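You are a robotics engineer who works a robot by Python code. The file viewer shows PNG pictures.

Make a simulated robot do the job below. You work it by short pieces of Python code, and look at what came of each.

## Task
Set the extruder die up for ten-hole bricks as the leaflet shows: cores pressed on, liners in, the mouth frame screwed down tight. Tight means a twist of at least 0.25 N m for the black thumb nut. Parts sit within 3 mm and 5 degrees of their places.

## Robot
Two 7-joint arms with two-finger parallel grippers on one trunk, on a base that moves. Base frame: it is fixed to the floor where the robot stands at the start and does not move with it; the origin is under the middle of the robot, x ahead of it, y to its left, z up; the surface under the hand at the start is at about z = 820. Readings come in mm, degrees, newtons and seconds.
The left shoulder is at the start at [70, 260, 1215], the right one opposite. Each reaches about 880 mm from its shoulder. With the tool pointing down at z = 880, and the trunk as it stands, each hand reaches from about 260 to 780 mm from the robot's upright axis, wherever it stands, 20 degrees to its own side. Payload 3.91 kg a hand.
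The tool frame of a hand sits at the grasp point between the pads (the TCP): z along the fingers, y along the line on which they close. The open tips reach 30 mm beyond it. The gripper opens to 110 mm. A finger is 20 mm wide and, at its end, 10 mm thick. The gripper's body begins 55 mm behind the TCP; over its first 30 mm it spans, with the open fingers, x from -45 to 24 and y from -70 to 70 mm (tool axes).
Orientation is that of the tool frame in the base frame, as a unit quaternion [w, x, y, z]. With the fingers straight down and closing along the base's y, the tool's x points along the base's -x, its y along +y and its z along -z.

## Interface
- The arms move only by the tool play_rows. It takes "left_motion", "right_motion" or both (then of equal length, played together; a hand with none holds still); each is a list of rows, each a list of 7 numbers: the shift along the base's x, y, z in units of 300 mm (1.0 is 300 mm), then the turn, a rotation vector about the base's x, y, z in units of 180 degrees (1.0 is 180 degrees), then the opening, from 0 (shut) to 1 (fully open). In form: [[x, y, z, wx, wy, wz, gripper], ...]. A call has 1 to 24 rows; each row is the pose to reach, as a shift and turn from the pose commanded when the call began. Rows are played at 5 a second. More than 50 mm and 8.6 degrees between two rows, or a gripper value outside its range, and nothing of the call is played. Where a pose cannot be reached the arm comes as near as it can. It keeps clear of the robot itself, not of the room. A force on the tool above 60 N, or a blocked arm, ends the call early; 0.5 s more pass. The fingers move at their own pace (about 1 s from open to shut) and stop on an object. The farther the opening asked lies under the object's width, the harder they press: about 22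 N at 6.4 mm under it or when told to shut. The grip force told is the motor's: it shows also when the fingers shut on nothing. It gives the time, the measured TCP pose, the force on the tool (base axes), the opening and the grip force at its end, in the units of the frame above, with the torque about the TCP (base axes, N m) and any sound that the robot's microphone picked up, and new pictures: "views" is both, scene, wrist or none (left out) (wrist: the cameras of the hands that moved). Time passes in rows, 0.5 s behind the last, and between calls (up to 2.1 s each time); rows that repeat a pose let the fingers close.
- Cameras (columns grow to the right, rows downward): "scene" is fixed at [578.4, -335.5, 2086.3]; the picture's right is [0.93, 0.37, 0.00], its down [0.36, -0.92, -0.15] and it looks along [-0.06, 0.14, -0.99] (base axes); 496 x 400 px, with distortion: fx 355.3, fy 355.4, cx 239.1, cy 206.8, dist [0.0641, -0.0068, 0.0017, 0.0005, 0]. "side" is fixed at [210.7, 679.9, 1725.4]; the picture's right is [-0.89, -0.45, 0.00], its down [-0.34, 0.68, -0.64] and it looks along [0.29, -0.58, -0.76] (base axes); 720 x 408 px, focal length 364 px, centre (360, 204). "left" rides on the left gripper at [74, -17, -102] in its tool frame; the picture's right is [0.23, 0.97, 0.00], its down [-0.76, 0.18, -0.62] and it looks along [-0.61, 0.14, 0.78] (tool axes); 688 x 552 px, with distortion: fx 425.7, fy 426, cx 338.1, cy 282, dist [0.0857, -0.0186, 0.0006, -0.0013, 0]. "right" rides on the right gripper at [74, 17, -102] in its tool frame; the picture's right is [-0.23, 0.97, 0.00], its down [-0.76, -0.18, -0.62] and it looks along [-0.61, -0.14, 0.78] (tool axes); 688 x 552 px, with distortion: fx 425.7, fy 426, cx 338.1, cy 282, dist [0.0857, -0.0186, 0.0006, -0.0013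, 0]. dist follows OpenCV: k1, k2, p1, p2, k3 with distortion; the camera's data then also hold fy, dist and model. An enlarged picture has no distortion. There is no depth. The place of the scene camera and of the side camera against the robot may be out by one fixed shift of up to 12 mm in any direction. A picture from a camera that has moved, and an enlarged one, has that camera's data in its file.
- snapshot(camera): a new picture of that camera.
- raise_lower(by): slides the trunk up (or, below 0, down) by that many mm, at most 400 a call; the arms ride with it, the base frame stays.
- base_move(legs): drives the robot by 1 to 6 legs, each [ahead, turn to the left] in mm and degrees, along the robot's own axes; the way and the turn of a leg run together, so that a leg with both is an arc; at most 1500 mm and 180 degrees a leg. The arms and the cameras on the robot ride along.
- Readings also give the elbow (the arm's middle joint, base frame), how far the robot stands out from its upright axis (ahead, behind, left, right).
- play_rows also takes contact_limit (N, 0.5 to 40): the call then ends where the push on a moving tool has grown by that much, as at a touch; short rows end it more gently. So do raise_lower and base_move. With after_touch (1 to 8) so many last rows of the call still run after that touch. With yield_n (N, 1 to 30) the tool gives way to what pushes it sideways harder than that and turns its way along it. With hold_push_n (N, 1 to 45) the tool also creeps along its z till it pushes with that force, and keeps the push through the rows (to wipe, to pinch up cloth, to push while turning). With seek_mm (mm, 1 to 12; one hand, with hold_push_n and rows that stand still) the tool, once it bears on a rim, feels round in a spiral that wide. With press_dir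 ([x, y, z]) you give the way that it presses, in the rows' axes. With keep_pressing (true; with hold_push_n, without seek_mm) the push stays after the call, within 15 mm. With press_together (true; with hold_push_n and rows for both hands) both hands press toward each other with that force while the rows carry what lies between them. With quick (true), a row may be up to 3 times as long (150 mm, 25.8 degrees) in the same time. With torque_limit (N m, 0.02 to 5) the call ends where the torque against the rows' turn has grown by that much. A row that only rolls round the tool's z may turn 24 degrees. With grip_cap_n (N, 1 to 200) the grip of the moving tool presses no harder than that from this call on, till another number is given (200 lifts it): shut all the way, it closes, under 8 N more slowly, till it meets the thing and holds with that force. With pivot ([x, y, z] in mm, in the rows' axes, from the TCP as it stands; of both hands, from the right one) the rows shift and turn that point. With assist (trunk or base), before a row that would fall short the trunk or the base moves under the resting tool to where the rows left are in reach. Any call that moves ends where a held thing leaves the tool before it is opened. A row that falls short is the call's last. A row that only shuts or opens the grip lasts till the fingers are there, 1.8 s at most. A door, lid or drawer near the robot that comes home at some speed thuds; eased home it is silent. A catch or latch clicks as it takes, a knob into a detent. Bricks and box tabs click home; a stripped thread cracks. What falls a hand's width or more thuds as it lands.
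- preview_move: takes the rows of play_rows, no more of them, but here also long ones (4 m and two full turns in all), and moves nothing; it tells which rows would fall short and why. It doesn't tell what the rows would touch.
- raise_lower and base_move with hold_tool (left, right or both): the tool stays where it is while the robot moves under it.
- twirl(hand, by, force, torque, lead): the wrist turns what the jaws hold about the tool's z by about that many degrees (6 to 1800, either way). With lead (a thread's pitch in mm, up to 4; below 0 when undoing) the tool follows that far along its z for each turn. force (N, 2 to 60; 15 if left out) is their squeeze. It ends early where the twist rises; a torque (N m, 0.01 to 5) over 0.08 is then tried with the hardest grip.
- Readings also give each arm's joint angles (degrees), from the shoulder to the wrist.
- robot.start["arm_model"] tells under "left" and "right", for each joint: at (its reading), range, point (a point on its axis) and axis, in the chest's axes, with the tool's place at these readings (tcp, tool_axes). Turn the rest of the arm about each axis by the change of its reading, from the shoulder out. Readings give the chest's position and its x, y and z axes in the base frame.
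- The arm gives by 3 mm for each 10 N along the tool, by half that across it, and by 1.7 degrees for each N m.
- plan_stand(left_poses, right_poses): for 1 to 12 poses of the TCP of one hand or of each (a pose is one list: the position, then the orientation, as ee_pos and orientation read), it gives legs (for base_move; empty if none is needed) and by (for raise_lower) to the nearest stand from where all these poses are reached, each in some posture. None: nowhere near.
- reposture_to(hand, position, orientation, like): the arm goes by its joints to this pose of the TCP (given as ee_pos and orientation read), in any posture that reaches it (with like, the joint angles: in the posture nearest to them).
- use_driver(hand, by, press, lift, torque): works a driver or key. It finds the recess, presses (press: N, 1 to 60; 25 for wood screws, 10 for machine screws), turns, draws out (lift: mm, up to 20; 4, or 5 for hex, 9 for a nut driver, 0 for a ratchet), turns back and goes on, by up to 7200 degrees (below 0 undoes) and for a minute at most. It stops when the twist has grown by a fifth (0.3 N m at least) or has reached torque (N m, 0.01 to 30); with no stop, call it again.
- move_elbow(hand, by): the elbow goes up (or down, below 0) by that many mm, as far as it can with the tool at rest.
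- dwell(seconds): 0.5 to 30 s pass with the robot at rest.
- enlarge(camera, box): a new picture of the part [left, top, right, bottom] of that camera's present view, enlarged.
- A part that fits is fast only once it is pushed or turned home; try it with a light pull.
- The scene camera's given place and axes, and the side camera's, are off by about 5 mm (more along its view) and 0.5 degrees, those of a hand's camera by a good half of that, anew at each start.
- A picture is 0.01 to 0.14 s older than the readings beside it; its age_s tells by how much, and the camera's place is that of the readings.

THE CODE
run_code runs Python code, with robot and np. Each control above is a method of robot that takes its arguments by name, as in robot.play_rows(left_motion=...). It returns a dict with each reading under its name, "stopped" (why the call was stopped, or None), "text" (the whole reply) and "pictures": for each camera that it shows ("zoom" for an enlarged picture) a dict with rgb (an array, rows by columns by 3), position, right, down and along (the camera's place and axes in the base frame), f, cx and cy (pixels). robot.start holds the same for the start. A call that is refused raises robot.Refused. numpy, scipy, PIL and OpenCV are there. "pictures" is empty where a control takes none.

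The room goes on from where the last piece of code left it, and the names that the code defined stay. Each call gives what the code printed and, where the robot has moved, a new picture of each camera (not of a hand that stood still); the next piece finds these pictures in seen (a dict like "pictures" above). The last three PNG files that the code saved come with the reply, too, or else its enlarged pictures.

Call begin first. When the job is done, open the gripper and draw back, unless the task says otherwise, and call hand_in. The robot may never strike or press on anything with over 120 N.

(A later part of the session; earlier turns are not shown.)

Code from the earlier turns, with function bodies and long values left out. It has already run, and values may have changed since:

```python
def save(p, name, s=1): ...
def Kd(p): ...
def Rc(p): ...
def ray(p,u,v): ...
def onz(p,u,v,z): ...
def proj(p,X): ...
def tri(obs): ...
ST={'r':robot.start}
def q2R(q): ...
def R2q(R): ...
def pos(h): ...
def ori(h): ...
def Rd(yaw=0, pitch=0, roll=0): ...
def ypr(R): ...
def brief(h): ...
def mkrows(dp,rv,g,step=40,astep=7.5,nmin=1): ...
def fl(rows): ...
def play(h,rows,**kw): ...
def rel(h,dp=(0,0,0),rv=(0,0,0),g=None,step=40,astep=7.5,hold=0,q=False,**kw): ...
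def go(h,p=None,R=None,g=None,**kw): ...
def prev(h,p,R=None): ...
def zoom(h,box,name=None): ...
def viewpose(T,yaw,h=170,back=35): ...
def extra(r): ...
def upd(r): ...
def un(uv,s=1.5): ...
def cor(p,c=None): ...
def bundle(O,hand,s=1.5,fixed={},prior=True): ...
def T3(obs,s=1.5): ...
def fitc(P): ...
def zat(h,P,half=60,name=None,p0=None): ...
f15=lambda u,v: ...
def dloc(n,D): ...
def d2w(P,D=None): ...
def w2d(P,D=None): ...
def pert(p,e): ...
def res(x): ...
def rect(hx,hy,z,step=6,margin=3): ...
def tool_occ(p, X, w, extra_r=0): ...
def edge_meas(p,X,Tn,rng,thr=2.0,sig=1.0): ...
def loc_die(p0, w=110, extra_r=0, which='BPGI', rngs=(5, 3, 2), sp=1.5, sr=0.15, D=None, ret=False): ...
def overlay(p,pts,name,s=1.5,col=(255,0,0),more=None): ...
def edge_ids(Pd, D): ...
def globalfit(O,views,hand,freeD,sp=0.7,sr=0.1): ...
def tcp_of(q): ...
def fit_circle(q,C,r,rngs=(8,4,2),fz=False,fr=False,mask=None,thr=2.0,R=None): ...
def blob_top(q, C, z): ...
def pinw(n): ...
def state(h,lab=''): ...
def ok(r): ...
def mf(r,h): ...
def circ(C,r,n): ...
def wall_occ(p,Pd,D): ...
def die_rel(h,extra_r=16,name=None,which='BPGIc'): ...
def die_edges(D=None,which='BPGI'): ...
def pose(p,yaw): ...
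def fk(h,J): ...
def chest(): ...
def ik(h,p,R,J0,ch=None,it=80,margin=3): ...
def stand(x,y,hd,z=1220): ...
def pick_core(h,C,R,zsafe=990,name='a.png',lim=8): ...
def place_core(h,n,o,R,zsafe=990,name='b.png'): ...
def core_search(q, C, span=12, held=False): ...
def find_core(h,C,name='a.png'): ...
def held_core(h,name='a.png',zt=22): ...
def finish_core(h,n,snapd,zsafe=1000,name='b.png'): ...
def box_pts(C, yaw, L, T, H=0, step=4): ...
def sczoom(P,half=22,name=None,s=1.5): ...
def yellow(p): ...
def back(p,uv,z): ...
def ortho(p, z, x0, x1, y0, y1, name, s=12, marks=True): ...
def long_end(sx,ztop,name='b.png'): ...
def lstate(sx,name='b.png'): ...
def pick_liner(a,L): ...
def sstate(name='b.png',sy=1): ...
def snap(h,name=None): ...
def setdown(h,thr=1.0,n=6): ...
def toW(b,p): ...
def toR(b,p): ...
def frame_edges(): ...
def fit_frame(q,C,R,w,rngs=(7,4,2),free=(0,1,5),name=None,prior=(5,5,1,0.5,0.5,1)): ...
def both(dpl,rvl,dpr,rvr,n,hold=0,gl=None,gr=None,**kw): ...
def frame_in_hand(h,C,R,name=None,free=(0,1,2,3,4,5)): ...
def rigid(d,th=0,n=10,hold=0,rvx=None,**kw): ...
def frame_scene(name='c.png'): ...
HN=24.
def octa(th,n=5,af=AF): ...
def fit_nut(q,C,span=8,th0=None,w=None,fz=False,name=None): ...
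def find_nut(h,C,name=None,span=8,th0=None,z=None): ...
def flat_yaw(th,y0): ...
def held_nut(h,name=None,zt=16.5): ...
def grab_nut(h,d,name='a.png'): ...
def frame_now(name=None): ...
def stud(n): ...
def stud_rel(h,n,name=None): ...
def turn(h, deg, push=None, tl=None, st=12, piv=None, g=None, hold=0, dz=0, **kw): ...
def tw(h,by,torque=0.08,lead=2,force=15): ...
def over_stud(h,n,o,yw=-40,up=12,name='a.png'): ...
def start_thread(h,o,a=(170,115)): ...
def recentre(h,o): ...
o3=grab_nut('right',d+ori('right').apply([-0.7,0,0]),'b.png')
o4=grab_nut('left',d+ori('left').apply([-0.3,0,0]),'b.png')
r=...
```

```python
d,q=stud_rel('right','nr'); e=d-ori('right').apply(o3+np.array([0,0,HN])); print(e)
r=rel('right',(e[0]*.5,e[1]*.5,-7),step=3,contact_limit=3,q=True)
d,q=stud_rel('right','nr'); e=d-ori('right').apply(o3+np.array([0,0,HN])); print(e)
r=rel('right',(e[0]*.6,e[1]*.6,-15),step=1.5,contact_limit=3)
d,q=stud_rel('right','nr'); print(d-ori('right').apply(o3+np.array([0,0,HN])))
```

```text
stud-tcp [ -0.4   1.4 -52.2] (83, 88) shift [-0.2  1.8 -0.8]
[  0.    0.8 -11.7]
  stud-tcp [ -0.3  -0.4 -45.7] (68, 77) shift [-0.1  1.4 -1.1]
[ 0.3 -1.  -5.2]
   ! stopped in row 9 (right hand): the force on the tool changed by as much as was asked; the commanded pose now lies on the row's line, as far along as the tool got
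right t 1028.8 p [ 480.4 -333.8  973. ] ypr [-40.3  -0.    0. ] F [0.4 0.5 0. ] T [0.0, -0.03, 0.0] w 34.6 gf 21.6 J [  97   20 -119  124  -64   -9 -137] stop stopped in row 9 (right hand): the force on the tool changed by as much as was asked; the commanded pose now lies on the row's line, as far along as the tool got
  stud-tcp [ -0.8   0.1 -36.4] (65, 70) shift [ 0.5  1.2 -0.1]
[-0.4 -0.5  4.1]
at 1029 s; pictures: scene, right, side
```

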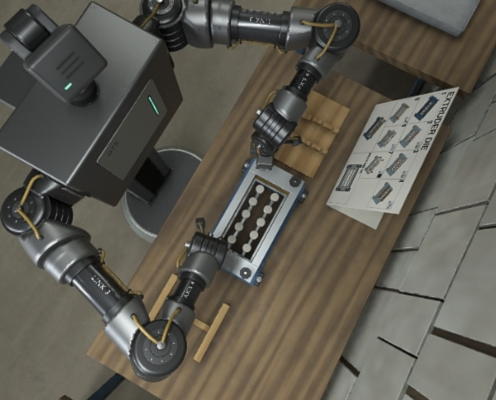

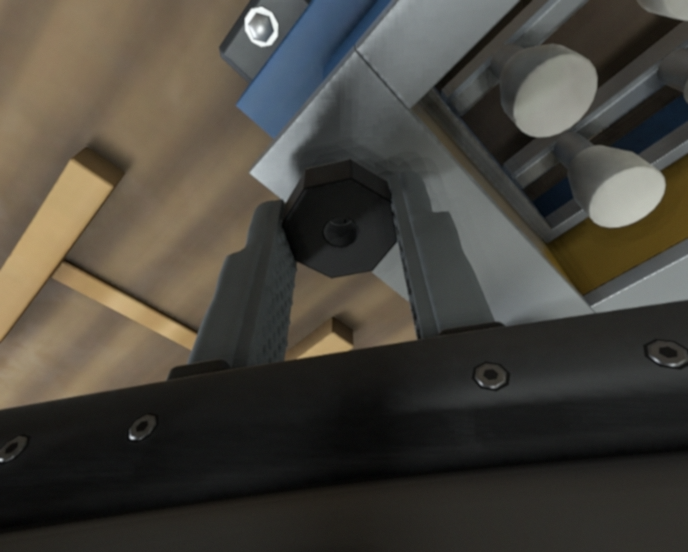

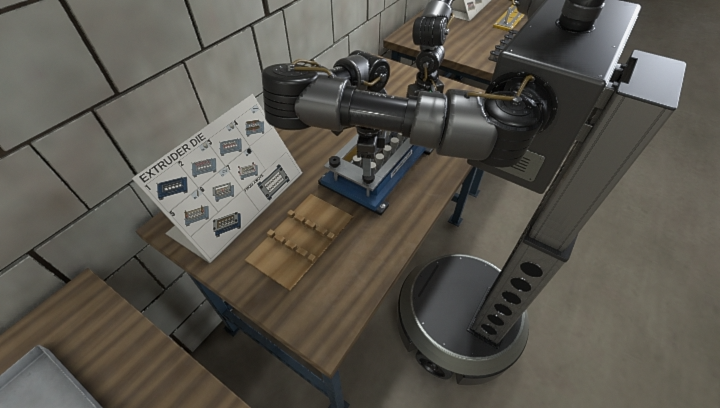

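```python
r=play('right',[[0,0,0,0,0,0,0.0]]*8,hold_push_n=4); brief('right')
d,q=stud_rel('right','nr'); print(d-ori('right').apply(o3+np.array([0,0,HN])))
```

```text
right t 1030.6 p [ 480.  -332.8  968.6] ypr [-40.3   0.3  -0.2] F [ 0.2 -1.9  3.2] T [-0.06, -0.04, -0.01] w 34.6 gf 22.2 J [  96   20 -120  124  -64  -10 -137] stop None
  stud-tcp [ -1.    1.  -33.4] (57, 58) shift [0.4 1.3 0.2]
[-0.7  0.6  7.1]
at 1031 s; pictures: scene, right, side
```

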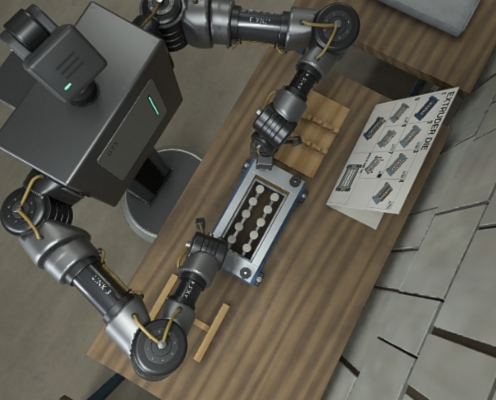

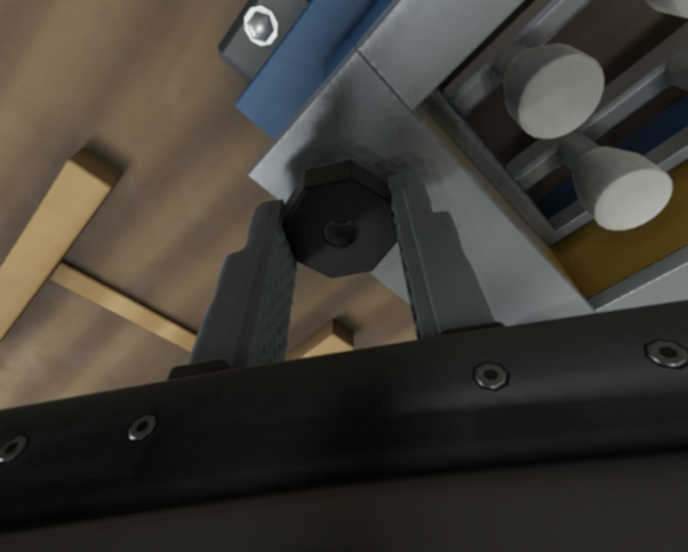

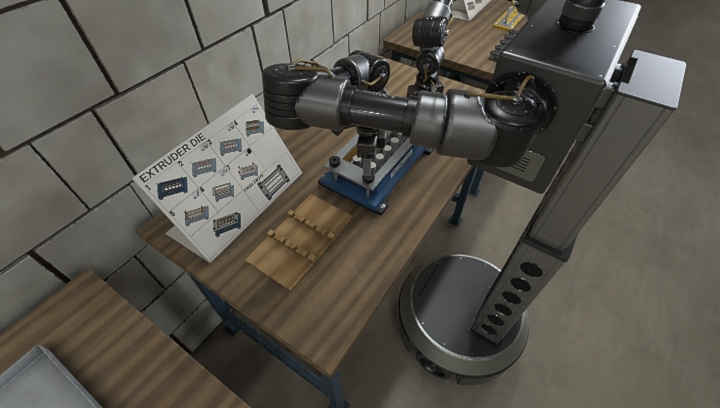

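```python
f=start_thread('right',o3)
```

```text
right t 1031.6 p [ 480.  -332.8  968.6] ypr [-40.3   0.3  -0.2] F [ 1.5 -3.5  4.2] T [-0.13, -0.02, 0.03] w 34.6 gf 22.0 J [  96   20 -120  124  -64  -10 -137] stop None
right t 1036.2 p [ 479.1 -332.5  968.3] ypr [150.   -0.3   0.5] F [ 1.  -2.9  2.4] T [0.01, 0.0, 0.03] w 34.6 gf 21.2 J [  90   22 -110  124  -74  -11   32] stop None
  heard None meanF None
right t 1039.4 p [ 480.3 -333.2  967.4] ypr [35.  -0.8 -0.3] F [ 0.1 -2.9  2.9] T [0.23, 0.07, 0.04] w 34.6 gf 22.1 J [  86   23 -104  122  -79  -11  146] stop None
  heard None meanF None
right t 1040.8 p [ 480.3 -333.2  967.4] ypr [35.  -0.8 -0.3] F [ 2.  -1.5 -5. ] T [0.06, -0.01, 0.07] w 34.6 gf 21.3 J [  90   21 -111  122  -73  -11  146] stop None
pull [ 0.4 -1.9 -4.8]
at 1041 s; pictures: scene, right, side
```

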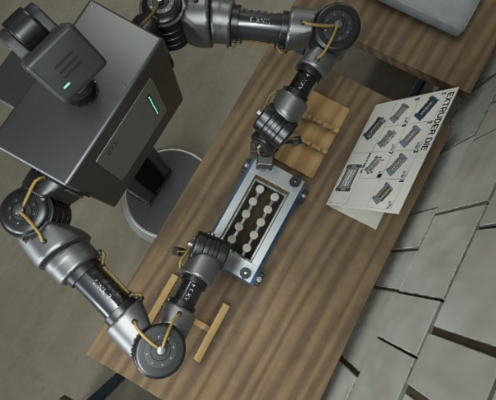

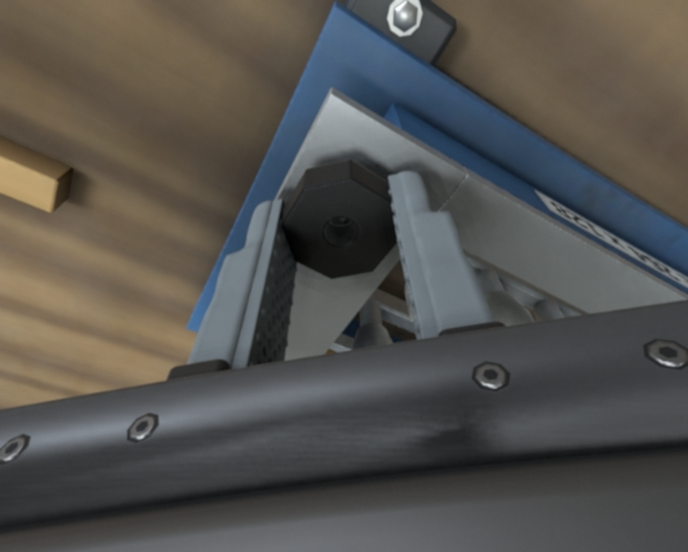

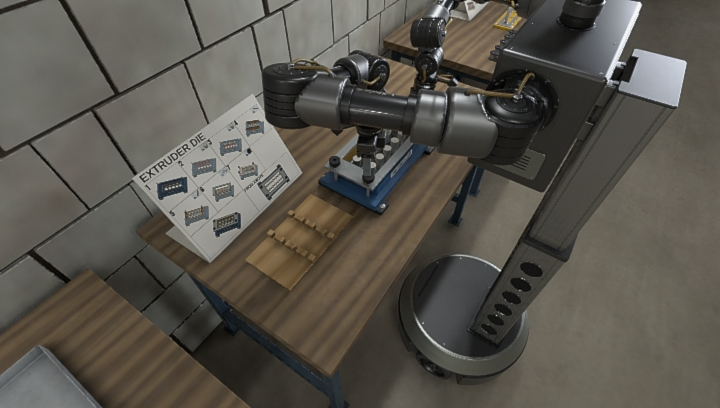

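```python
r=rel('right',(0,-0.6,-2.2),hold=2); print(mf(r,'right'))
rel('right',g=0.44,hold=2)
r=tw('right',1400,lead=1.5)
if not r['stopped']: r=tw('right',700,lead=1.5)
```

```text
right t 1041.6 p [ 480.3 -333.2  967.4] ypr [34.8 -0.8 -0.2] F [ 1.7 -0.1  0.6] T [0.18, 0.04, 0.0] w 34.6 gf 21.6 J [  89   21 -112  122  -72  -12  146] stop None
[ 2.  -0.1 -0.8]
right t 1042.6 p [ 478.9 -333.6  966.8] ypr [34.8 -0.8 -0.2] F [ 0.1  0.2 -0.8] T [-0.01, -0.01, 0.04] w 48.4 gf 0.0 J [  89   21 -112  122  -72  -12  146] stop None
   ! fingers rolled: 900.0
   ! strokes: 6
fingers rolled: 900.0
strokes: 6
right t 1104.3 p [ 479.4 -333.   963.9] ypr [34.9 -1.3  0.5] F [ 0.2 -0.1  0.4] T [0.03, -0.03, -0.02] w 53.6 gf 0.2 J [ 80  24 -99 120 -84 -13 144] stop None
   ! fingers rolled: 206.0
   ! strokes: 4
   ! stopped: the twist at the wrist rose to the torque asked for
fingers rolled: 206.0
strokes: 4
stopped: the twist at the wrist rose to the torque asked for
right t 1137.1 p [ 479.  -333.   963.5] ypr [-149.4    1.7   -0.2] F [-0.8  0.1  0.8] T [-0.04, 0.01, 0.0] w 53.1 gf 0.1 J [ 80  24 -99 120 -84 -13 -33] stop the twist at the wrist rose to the torque asked for
at 1137 s; pictures: scene, right, side
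```

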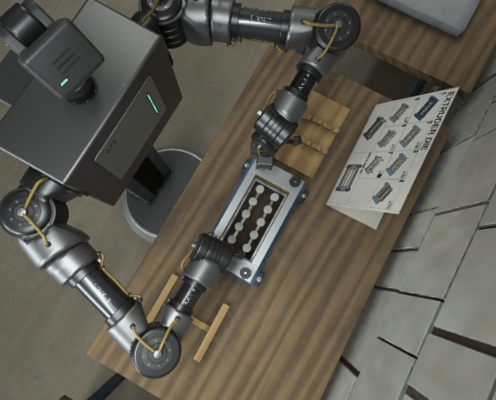

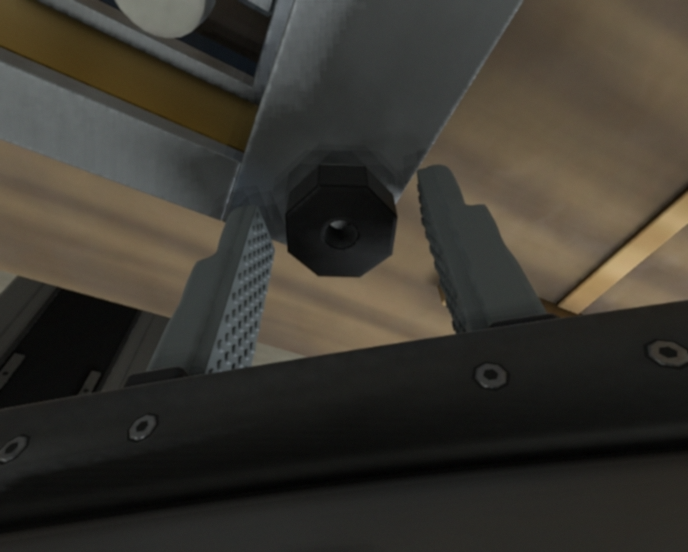

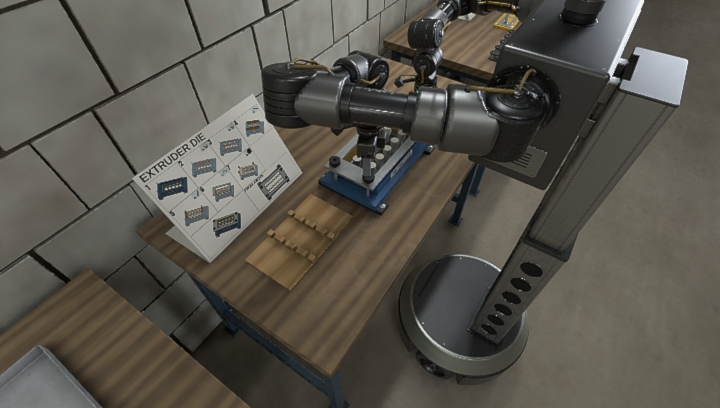

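```python
ZT=947.3
def on_nut(h,n,y0,name='a.png'):
    s=stud(n); C=np.array([s[0],s[1],ZT])
    if np.hypot(*(pos(h)-C)[:2])>8:
        ok(go(h,[pos(h)[0],pos(h)[1],max(1010,pos(h)[2])],g=0.47,step=20,q=True)); ok(go(h,[C[0],C[1],1010],Rd(y0),q=True))
    ok(go(h,C+[0,0,42],Rd(y0),g=0.47,step=15,hold=1,q=True))
    C,th,d=find_nut(h,C,name,span=4,z=ZT); y=flat_yaw(th,y0)
    ok(rel(h,d*[1,1,1]+[0,0,38],(Rd(y)*ori(h).inv()).as_rotvec(),hold=2,q=True))
    C,th,d=find_nut(h,C,name,span=3,th0=th,z=ZT); y=flat_yaw(th,y)
    ok(rel(h,d*[.8,.8,1]+[0,0,15.5],(Rd(y)*ori(h).inv()).as_rotvec(),step=8,contact_limit=6,q=True))
    r=rel(h,g=0.0,hold=3); print('meanF',mf(r,h))
    return th
th_nr=on_nut('right','nr',-150)
```

```text
nut [ 480.1 -333.8  947.3] flat 15.5 (40, 40, np.float64(1.2)) rel [  1.7   2.2 -41.3]
nut [ 481.  -333.7  947.3] flat 15.4 (40, 40, np.float64(1.2)) rel [ -0.2  -1.1 -37.9]
right t 1141.7 p [ 480.8 -332.8  963.2] ypr [-164.6    0.1    0.2] F [-1.7  1.6  0.7] T [0.04, 0.03, -0.02] w 34.5 gf 22.2 J [  87   22 -113  120  -70  -14  -16] stop None
meanF [-0.7  1.6 -0. ]
at 1142 s; pictures: scene, right, side, a.png
```

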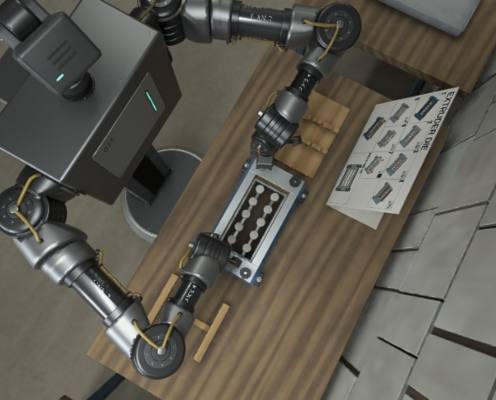

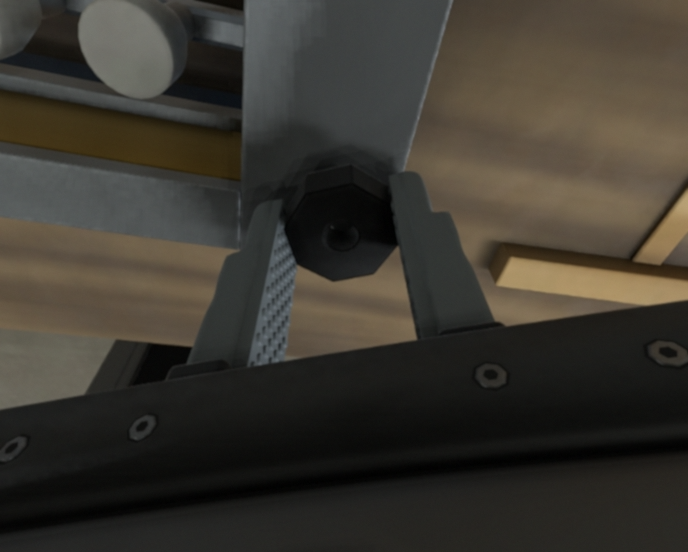

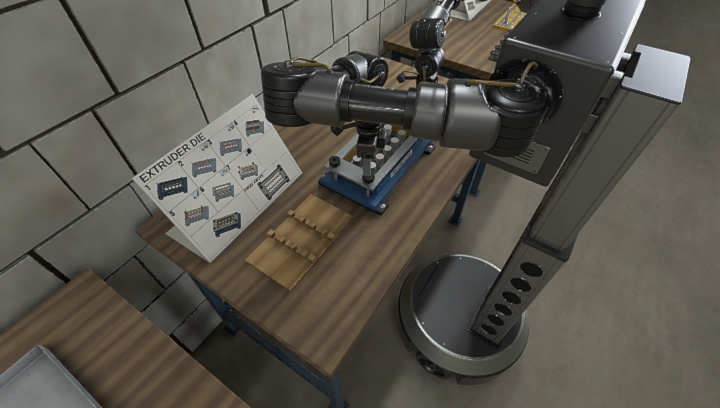

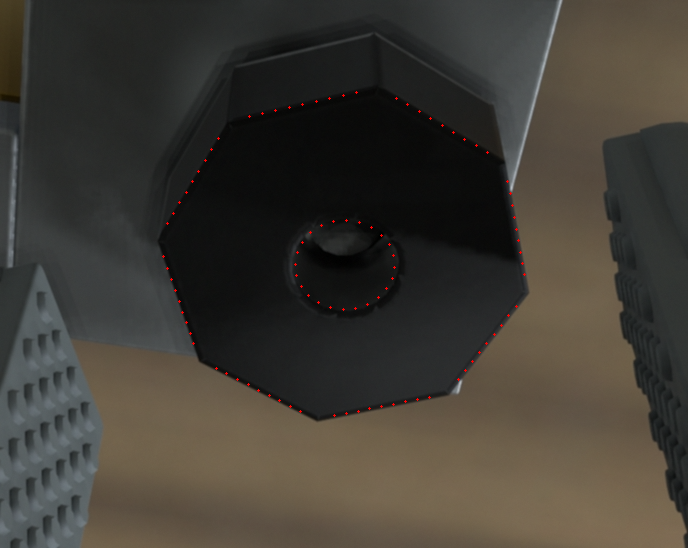

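```python
def tighten(h,target,st=2.0,nmax=30):
    y0=ypr(ori(h))[0]; w0=ST['r'][h+'_width']; hit=0
    for i in range(nmax):
        ax=ori(h).apply([0,0,1])
        rows=[[0,0,0,*(ax*st/180),0.0]]*2
        r=play(h,rows)
        T=np.array(r[h+'_wrist_torque']); y=ypr(ori(h))[0]
        print(f"  {(y0-y+180)%360-180:5.1f} deg  Tz {T[2]:.2f}  T {T[:2]} F {np.round(mf(r,h),1)} w {r[h+'_width']} gf {r[h+'_finger_force']}",r['stopped'] or '')
        if r['stopped'] or 'crack' in r['text']: print(r['text']); break
        if T[2]>=target or r[h+'_width']>w0+1.6: break
    return r
r=tighten('right',0.25)
```

```text
1.6 deg  Tz 0.08  T [-0. -0.] F [-1.5  2.  -0.8] w 34.5 gf 22.2 
    3.6 deg  Tz 0.09  T [ 0. -0.] F [-2.   2.5 -0.2] w 34.5 gf 22.1 
    5.4 deg  Tz 0.09  T [-0.1  0. ] F [-2.3  2.   0. ] w 34.5 gf 22.2 
    7.9 deg  Tz 0.14  T [-0.  0.] F [-0.7 -0.2  0.5] w 34.5 gf 21.9 
    9.7 deg  Tz 0.13  T [-0.  0.] F [-0.8 -0.2  1. ] w 34.5 gf 21.7 
   11.5 deg  Tz 0.14  T [-0.  0.] F [-0.1  0.7  0.9] w 34.5 gf 22.0 
   13.7 deg  Tz 0.20  T [-0. -0.] F [-1.5 -0.6  0.2] w 34.5 gf 22.2 
   15.5 deg  Tz 0.16  T [0. 0.] F [-0.1  0.3 -0.6] w 34.5 gf 21.6 
   17.7 deg  Tz 0.17  T [-0.  0.] F [-0.3  0.2 -0.1] w 34.5 gf 22.0 
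   19.4 deg  Tz 0.21  T [0.1 0.1] F [-0.2 -0.4  1.2] w 34.5 gf 22.3 
   21.8 deg  Tz 0.12  T [0. 0.] F [ 0.2 -0.2 -0.6] w 34.5 gf 21.6 
   23.7 deg  Tz 0.20  T [-0.1 -0.1] F [-1.1  0.  -0.9] w 34.5 gf 21.5 
   25.5 deg  Tz 0.22  T [-0. -0.] F [-1.   0.6  0.1] w 34.5 gf 21.9 
   27.6 deg  Tz 0.20  T [0. 0.] F [-1.  -0.3  0.1] w 34.5 gf 22.6 
   29.3 deg  Tz 0.23  T [0. 0.] F [-1.3 -0.5  1. ] w 34.5 gf 21.6 
   31.4 deg  Tz 0.26  T [ 0.1 -0. ] F [-3.3  0.3  0.9] w 34.5 gf 22.1
at 1151 s; pictures: scene, right, side
```

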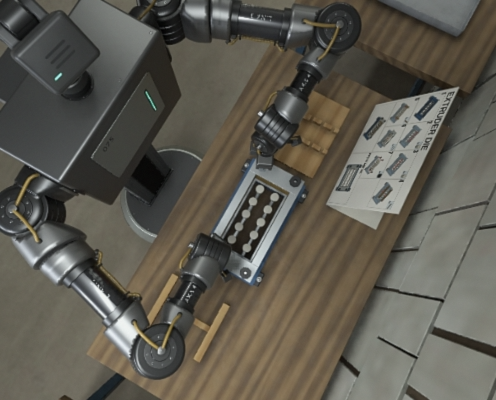

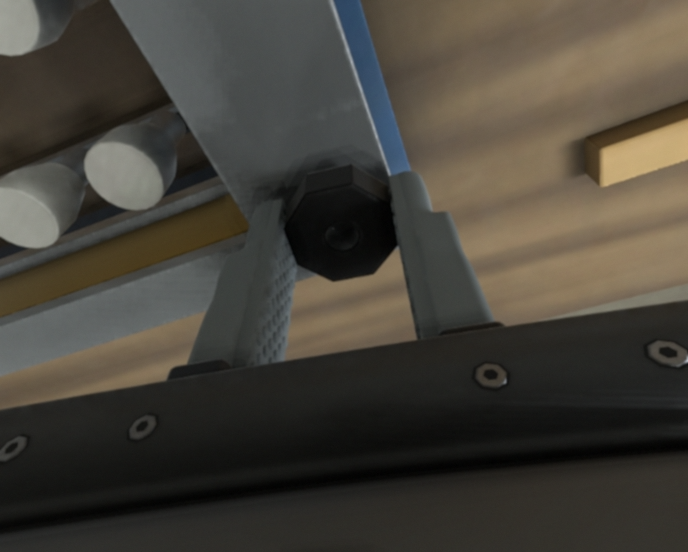

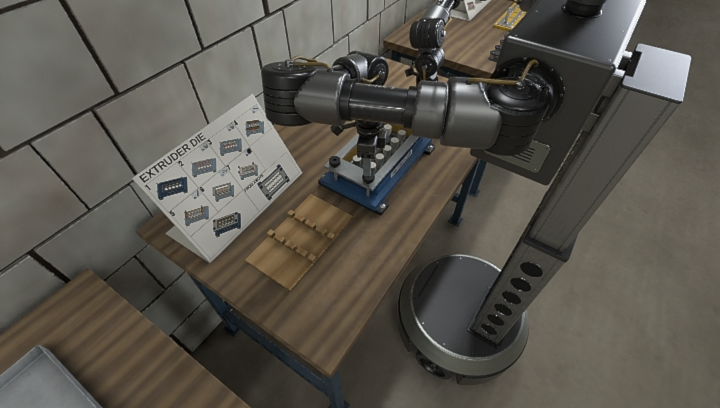

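```python
def tighten(h,target,st=3.0,nmax=30):
    y0=ypr(ori(h))[0]; w0=ST['r'][h+'_width']; L=[]
    for i in range(nmax):
        ax=ori(h).apply([0,0,1])
        r=play(h,[[0,0,0,*(ax*st/180),0.0]]*2)
        T=np.array(r[h+'_wrist_torque']); y=ypr(ori(h))[0]; L.append(((y0-y+180)%360-180,T[2],r[h+'_width']))
        if r['stopped'] or 'crack' in r['text']: print(r['text']); break
        if (len(L)>=3 and np.mean([l[1] for l in L[-3:]])>=target) or T[2]>target+0.1 or r[h+'_width']>w0+1.6: break
    print('  ',' '.join(f'{a:.0f}:{t:.2f}' for a,t,w in L),'| w',w0,'->',L[-1][2],'F',np.round(mf(r,h),1),'yaw',round(y,1))
    return L
def off_nut(h):
    rel(h,g=0.47,hold=2,q=True); ok(rel(h,(0,0,50),step=20,q=True))
off_nut('right')
th_fl=on_nut('left','fl',-110)
L=tighten('left',0.23)
```

```text
nut [646.9 -14.9 947.3] flat 31.0 (25, 35, np.float64(1.2)) rel [  0.4   0.7 -41.8]
nut [645.5 -15.5 947.3] flat 31.2 (40, 40, np.float64(1.2)) rel [  0.3  -1.1 -38.9]
left t 1160.7 p [646.5 -15.8 963.1] ypr [-104.   -0.    0.] F [-1.7 -0.7  0.1] T [-0.02, 0.0, -0.02] w 34.5 gf 21.4 J [  87   22 -112   94  -68   -4   65] stop None
meanF [-1.1  0.  -0.1]
   3:0.27 5:0.25 8:0.29 | w 34.5 -> 34.5 F [-0.4  1.  -0.5] yaw -112.4
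at 1162 s; pictures: scene, right, left, side, a.png
```

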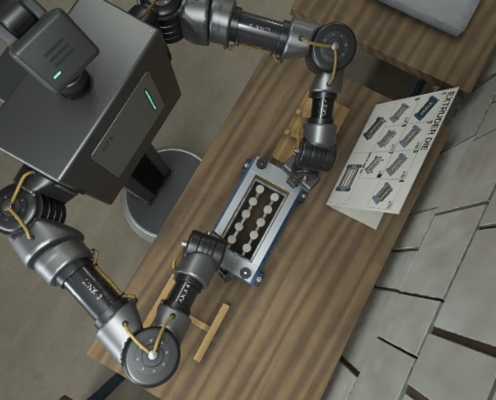

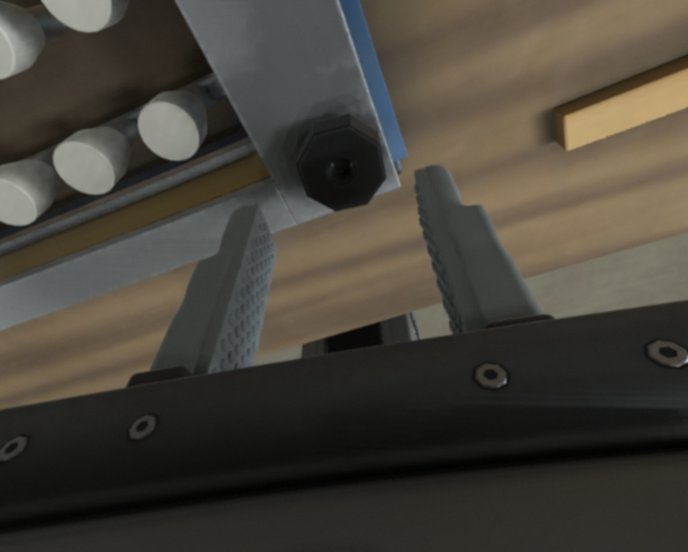

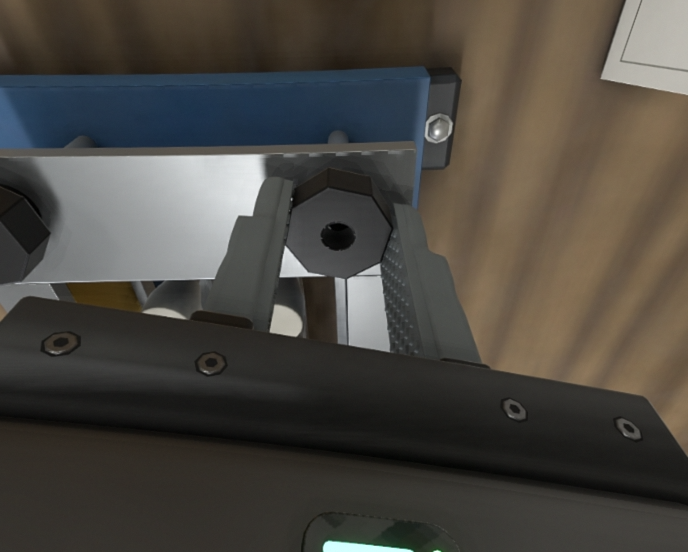

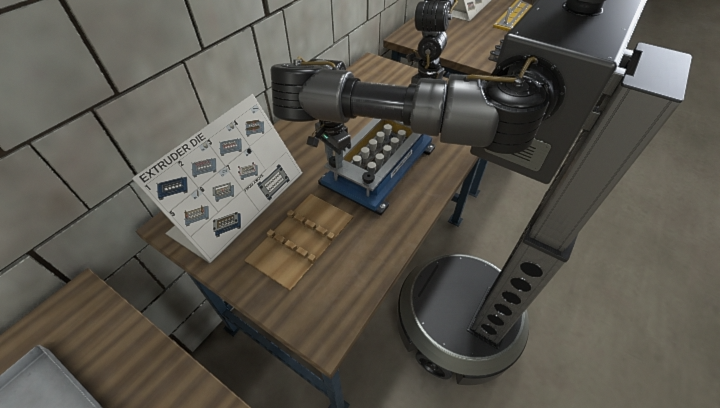

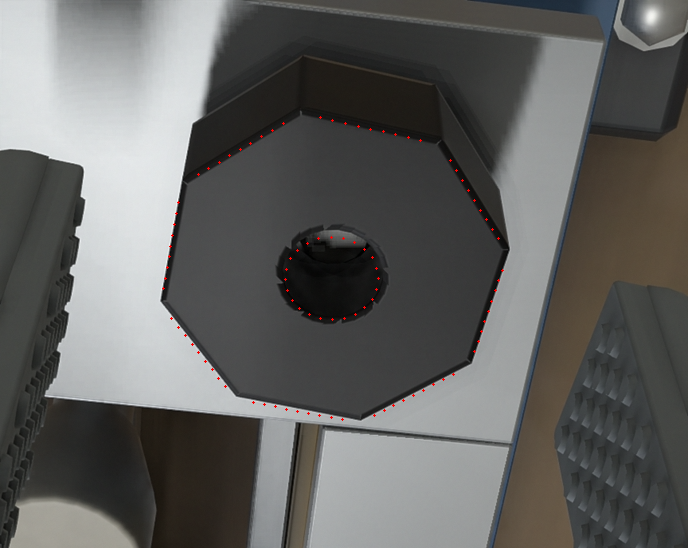

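```python
off_nut('left')
th_fr=on_nut('right','fr',-150)
L=tighten('right',0.25)
off_nut('right')
th_nl=on_nut('left','nl',-110,'b.png')
L=tighten('left',0.25)
```

```text
nut [ 603.1 -349.7  947.3] flat 14.6 (24, 27, np.float64(1.2)) rel [  3.1   1.9 -41.7]
nut [ 602.6 -349.   947.3] flat 15.0 (40, 40, np.float64(1.2)) rel [  0.   -0.9 -36.8]
right t 1171.0 p [ 604.  -348.   963.2] ypr [-165.3   -0.3    0.4] F [ 1.2 -2.6  0.6] T [-0.24, 0.04, 0.04] w 34.5 gf 22.3 J [  90   17 -117   92  -63   -1  -38] stop None
meanF [ 0.7 -1.8  0.3]
   3:0.10 6:0.12 9:0.08 11:0.12 15:0.11 17:0.14 20:0.14 24:0.20 26:0.19 29:0.19 32:0.22 36:0.22 38:0.23 42:0.28 44:0.31 | w 34.5 -> 34.5 F [-1.1 -4.1  1.4] yaw 150.7
nut [522.4   0.7 947.3] flat 2.1 (40, 40, np.float64(1.2)) rel [  0.7   0.5 -43.2]
nut [522.2  -1.5 947.3] flat 2.2 (40, 40, np.float64(1.2)) rel [  0.6  -1.3 -38.7]
left t 1187.8 p [522.3  -0.9 960.1] ypr [-87.7   0.4  -0.4] F [-2.4 -1.6 -0.5] T [-0.04, -0.1, 0.0] w 34.3 gf 21.5 J [  90   24 -116  122  -67  -14  105] stop None
meanF [-2.4 -1.1  0.1]
   3:0.10 6:0.15 9:0.17 12:0.23 15:0.18 17:0.18 21:0.25 23:0.24 27:0.28 | w 34.3 -> 34.3 F [-3.2 -1.8 -0.2] yaw -114.4
at 1192 s; pictures: scene, right, left, side, a.png, b.png
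```

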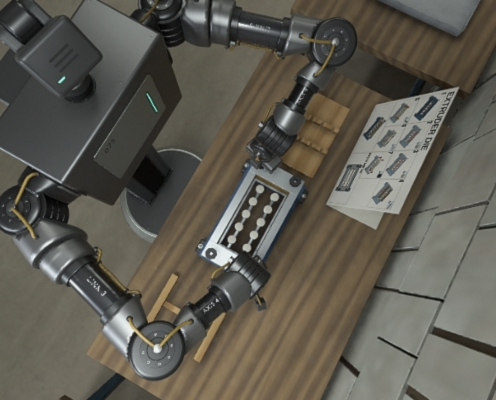

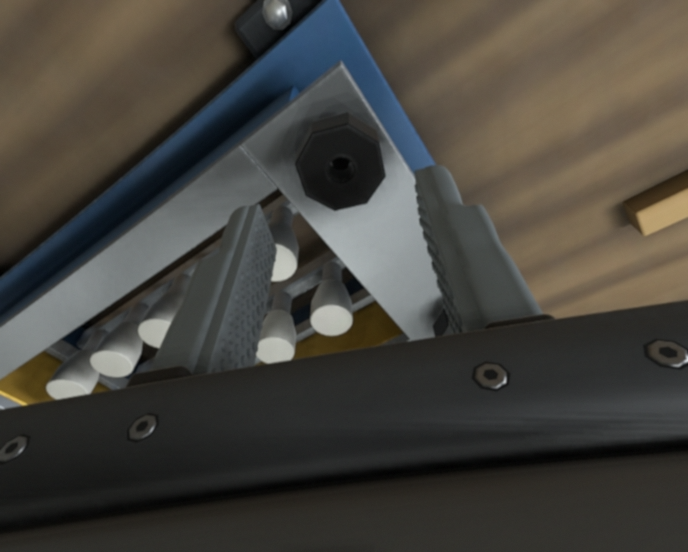

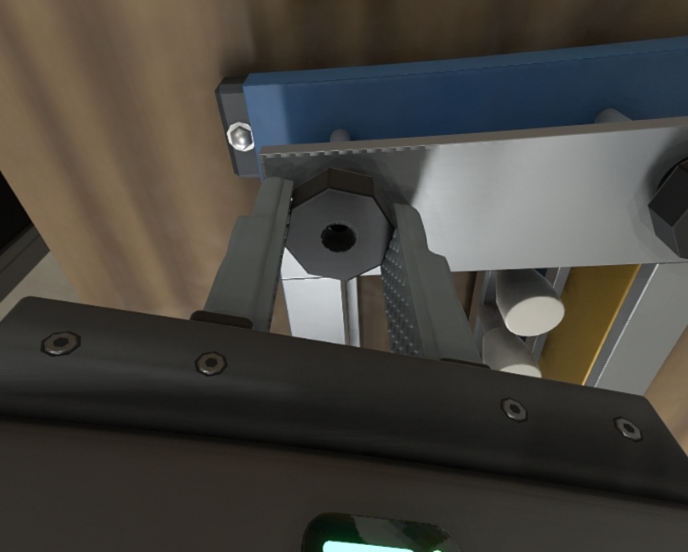

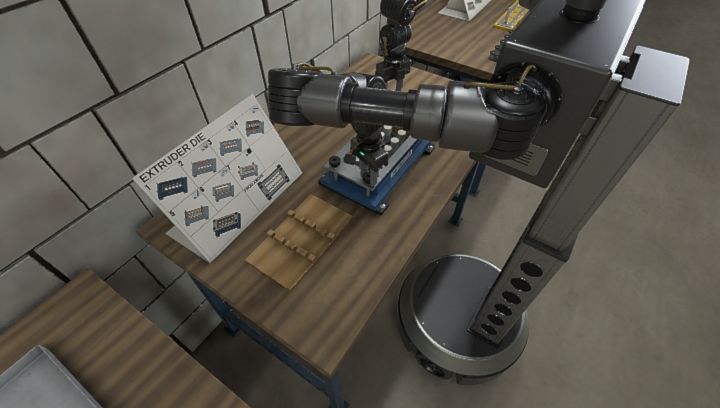

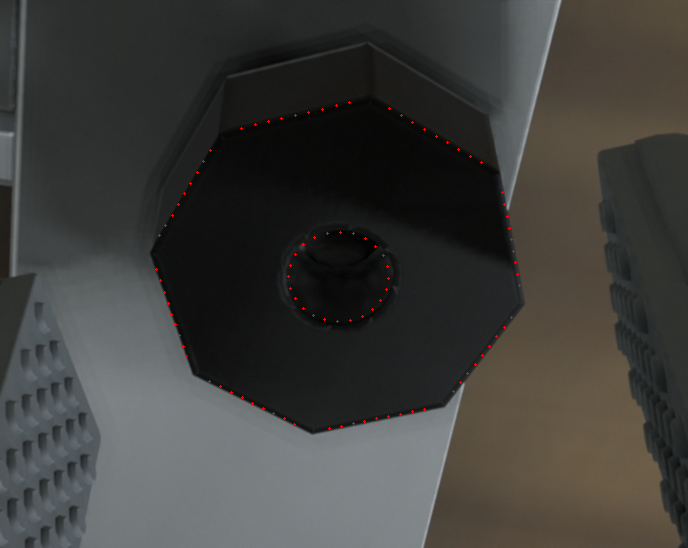

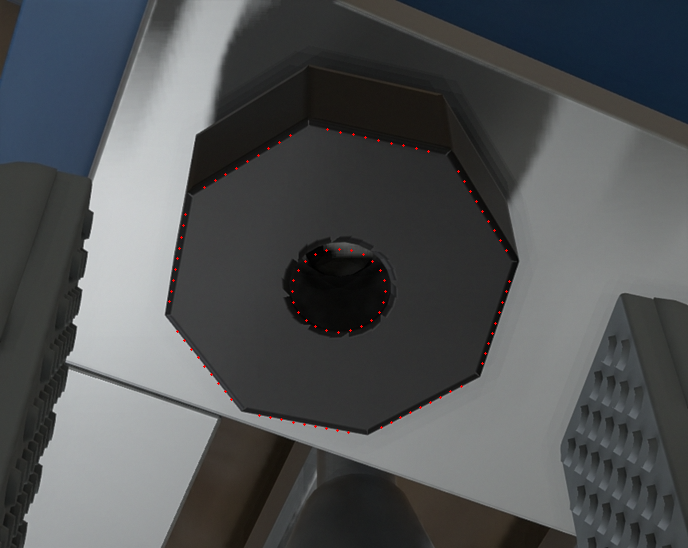

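```python
L=tighten('left',0.39)
off_nut('left')
th_fr2=on_nut('right','fr',-190)
L=tighten('right',0.39)
off_nut('right')
```

```text
3:0.23 6:0.30 9:0.20 12:0.32 15:0.32 18:0.32 21:0.28 24:0.31 26:0.34 30:0.32 33:0.38 36:0.40 38:0.40 | w 34.3 -> 34.3 F [-3.4  0.4 -0.4] yaw -152.8
nut [ 603.4 -350.1  947.3] flat 10.2 (22, 23, np.float64(1.2)) rel [  2.    0.5 -43. ]
nut [ 602.3 -349.2  947.3] flat 15.5 (24, 28, np.float64(1.2)) rel [ -1.3   1.2 -39. ]
right t 1207.2 p [ 604.5 -349.6  961. ] ypr [-164.4    0.2    0.1] F [0.4 0.3 1.2] T [0.06, -0.06, -0.01] w 34.4 gf 22.1 J [  94   17 -118   94  -63    2  -37] stop None
meanF [-0.6 -0.2  0.3]
   3:0.22 6:0.36 9:0.34 12:0.36 15:0.34 18:0.37 20:0.40 24:0.39 26:0.37 29:0.46 | w 34.4 -> 34.4 F [-0.7 -1.3 -3.1] yaw 166.4
at 1216 s; pictures: scene, right, left, side, a.png
```

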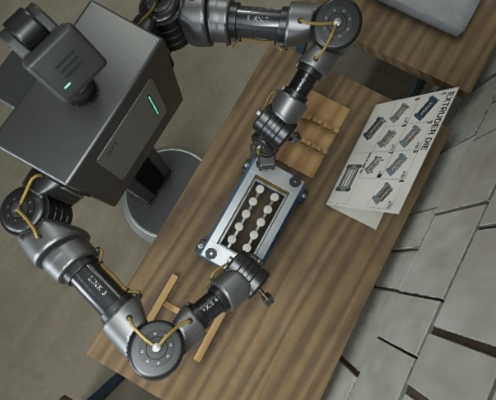

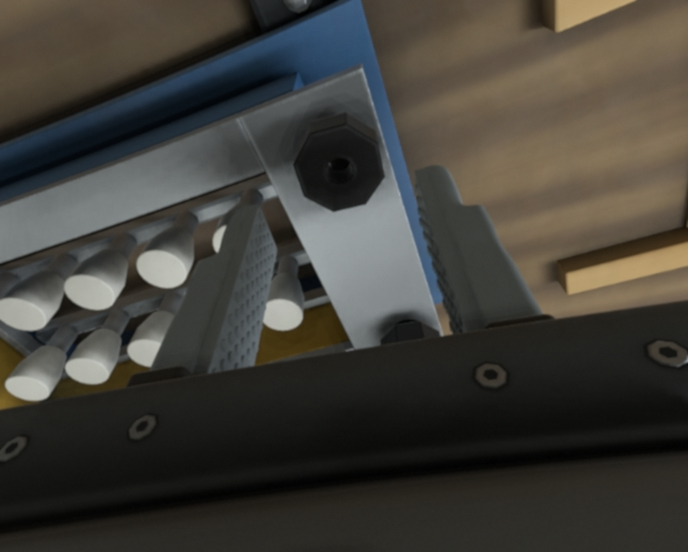

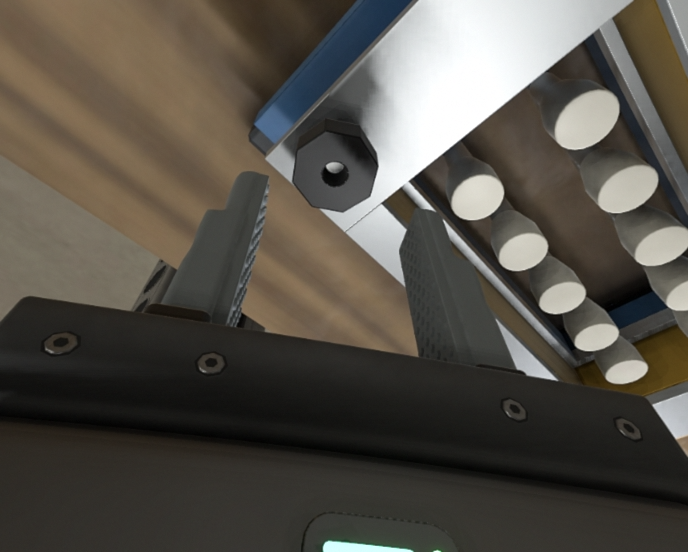

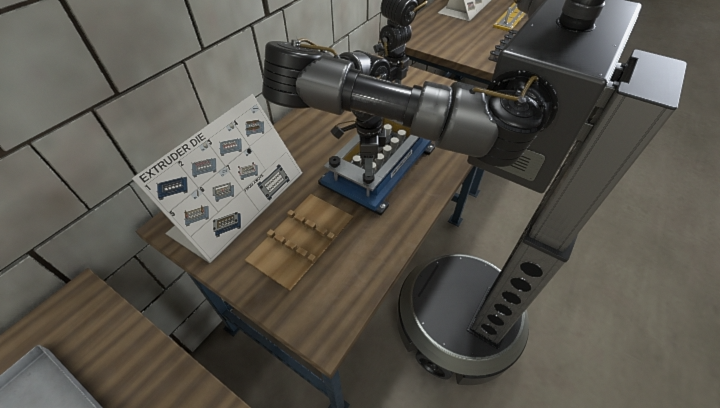

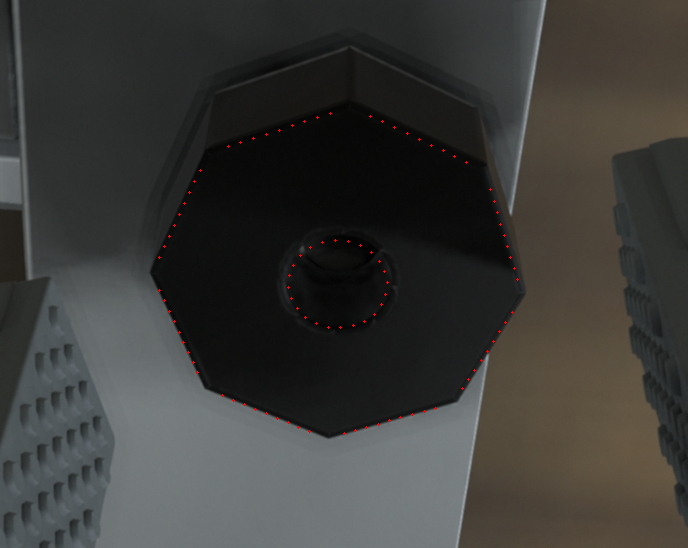

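```python
th_fl2=on_nut('left','fl',-112)
L=tighten('left',0.39)
off_nut('left')
th_nr2=on_nut('right','nr',-150,'b.png')
L=tighten('right',0.39)
off_nut('right')
```

```text
nut [646.3 -14.8 947.3] flat 21.2 (32, 33, np.float64(1.2)) rel [  1.2   0.3 -42.2]
nut [645.7 -16.1 947.3] flat 22.6 (36, 36, np.float64(1.2)) rel [ -0.1  -0.1 -38.6]
left t 1222.0 p [645.2 -15.1 962.4] ypr [-112.3    0.    -0.2] F [ 3.3 -1.2  0.1] T [0.04, 0.06, -0.03] w 34.7 gf 21.6 J [  93   22 -116   97  -65    0   60] stop None
meanF [ 1.7 -0.5  0.2]
   2:0.26 6:0.26 8:0.26 12:0.29 15:0.32 18:0.32 21:0.35 24:0.34 27:0.32 29:0.40 32:0.38 35:0.40 | w 34.7 -> 34.5 F [ 2.7 -0.9  0.4] yaw -147.6
nut [ 478.2 -332.8  947.3] flat 28.6 (39, 39, np.float64(1.2)) rel [  1.7  -2.  -40.7]
nut [ 480.  -333.1  947.3] flat 29.0 (40, 40, np.float64(1.2)) rel [ -0.   -0.2 -38.5]
right t 1237.4 p [ 480.5 -333.7  962.9] ypr [-150.9   -0.     0. ] F [-2.2  3.2  0.5] T [0.17, 0.07, -0.01] w 34.5 gf 22.4 J [  93   20 -118  123  -66  -11  -28] stop None
meanF [-1.1  1.5  0.1]
   2:0.21 6:0.20 8:0.27 11:0.26 14:0.28 17:0.30 20:0.31 23:0.35 26:0.33 29:0.35 33:0.39 35:0.38 38:0.40 41:0.37 44:0.35 47:0.30 50:0.42 53:0.44 56:0.29 59:0.48 | w 34.5 -> 34.8 F [-3.5 -0.2 -2.7] yaw 149.8
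at 1252 s; pictures: scene, right, left, side, a.png, b.png
```

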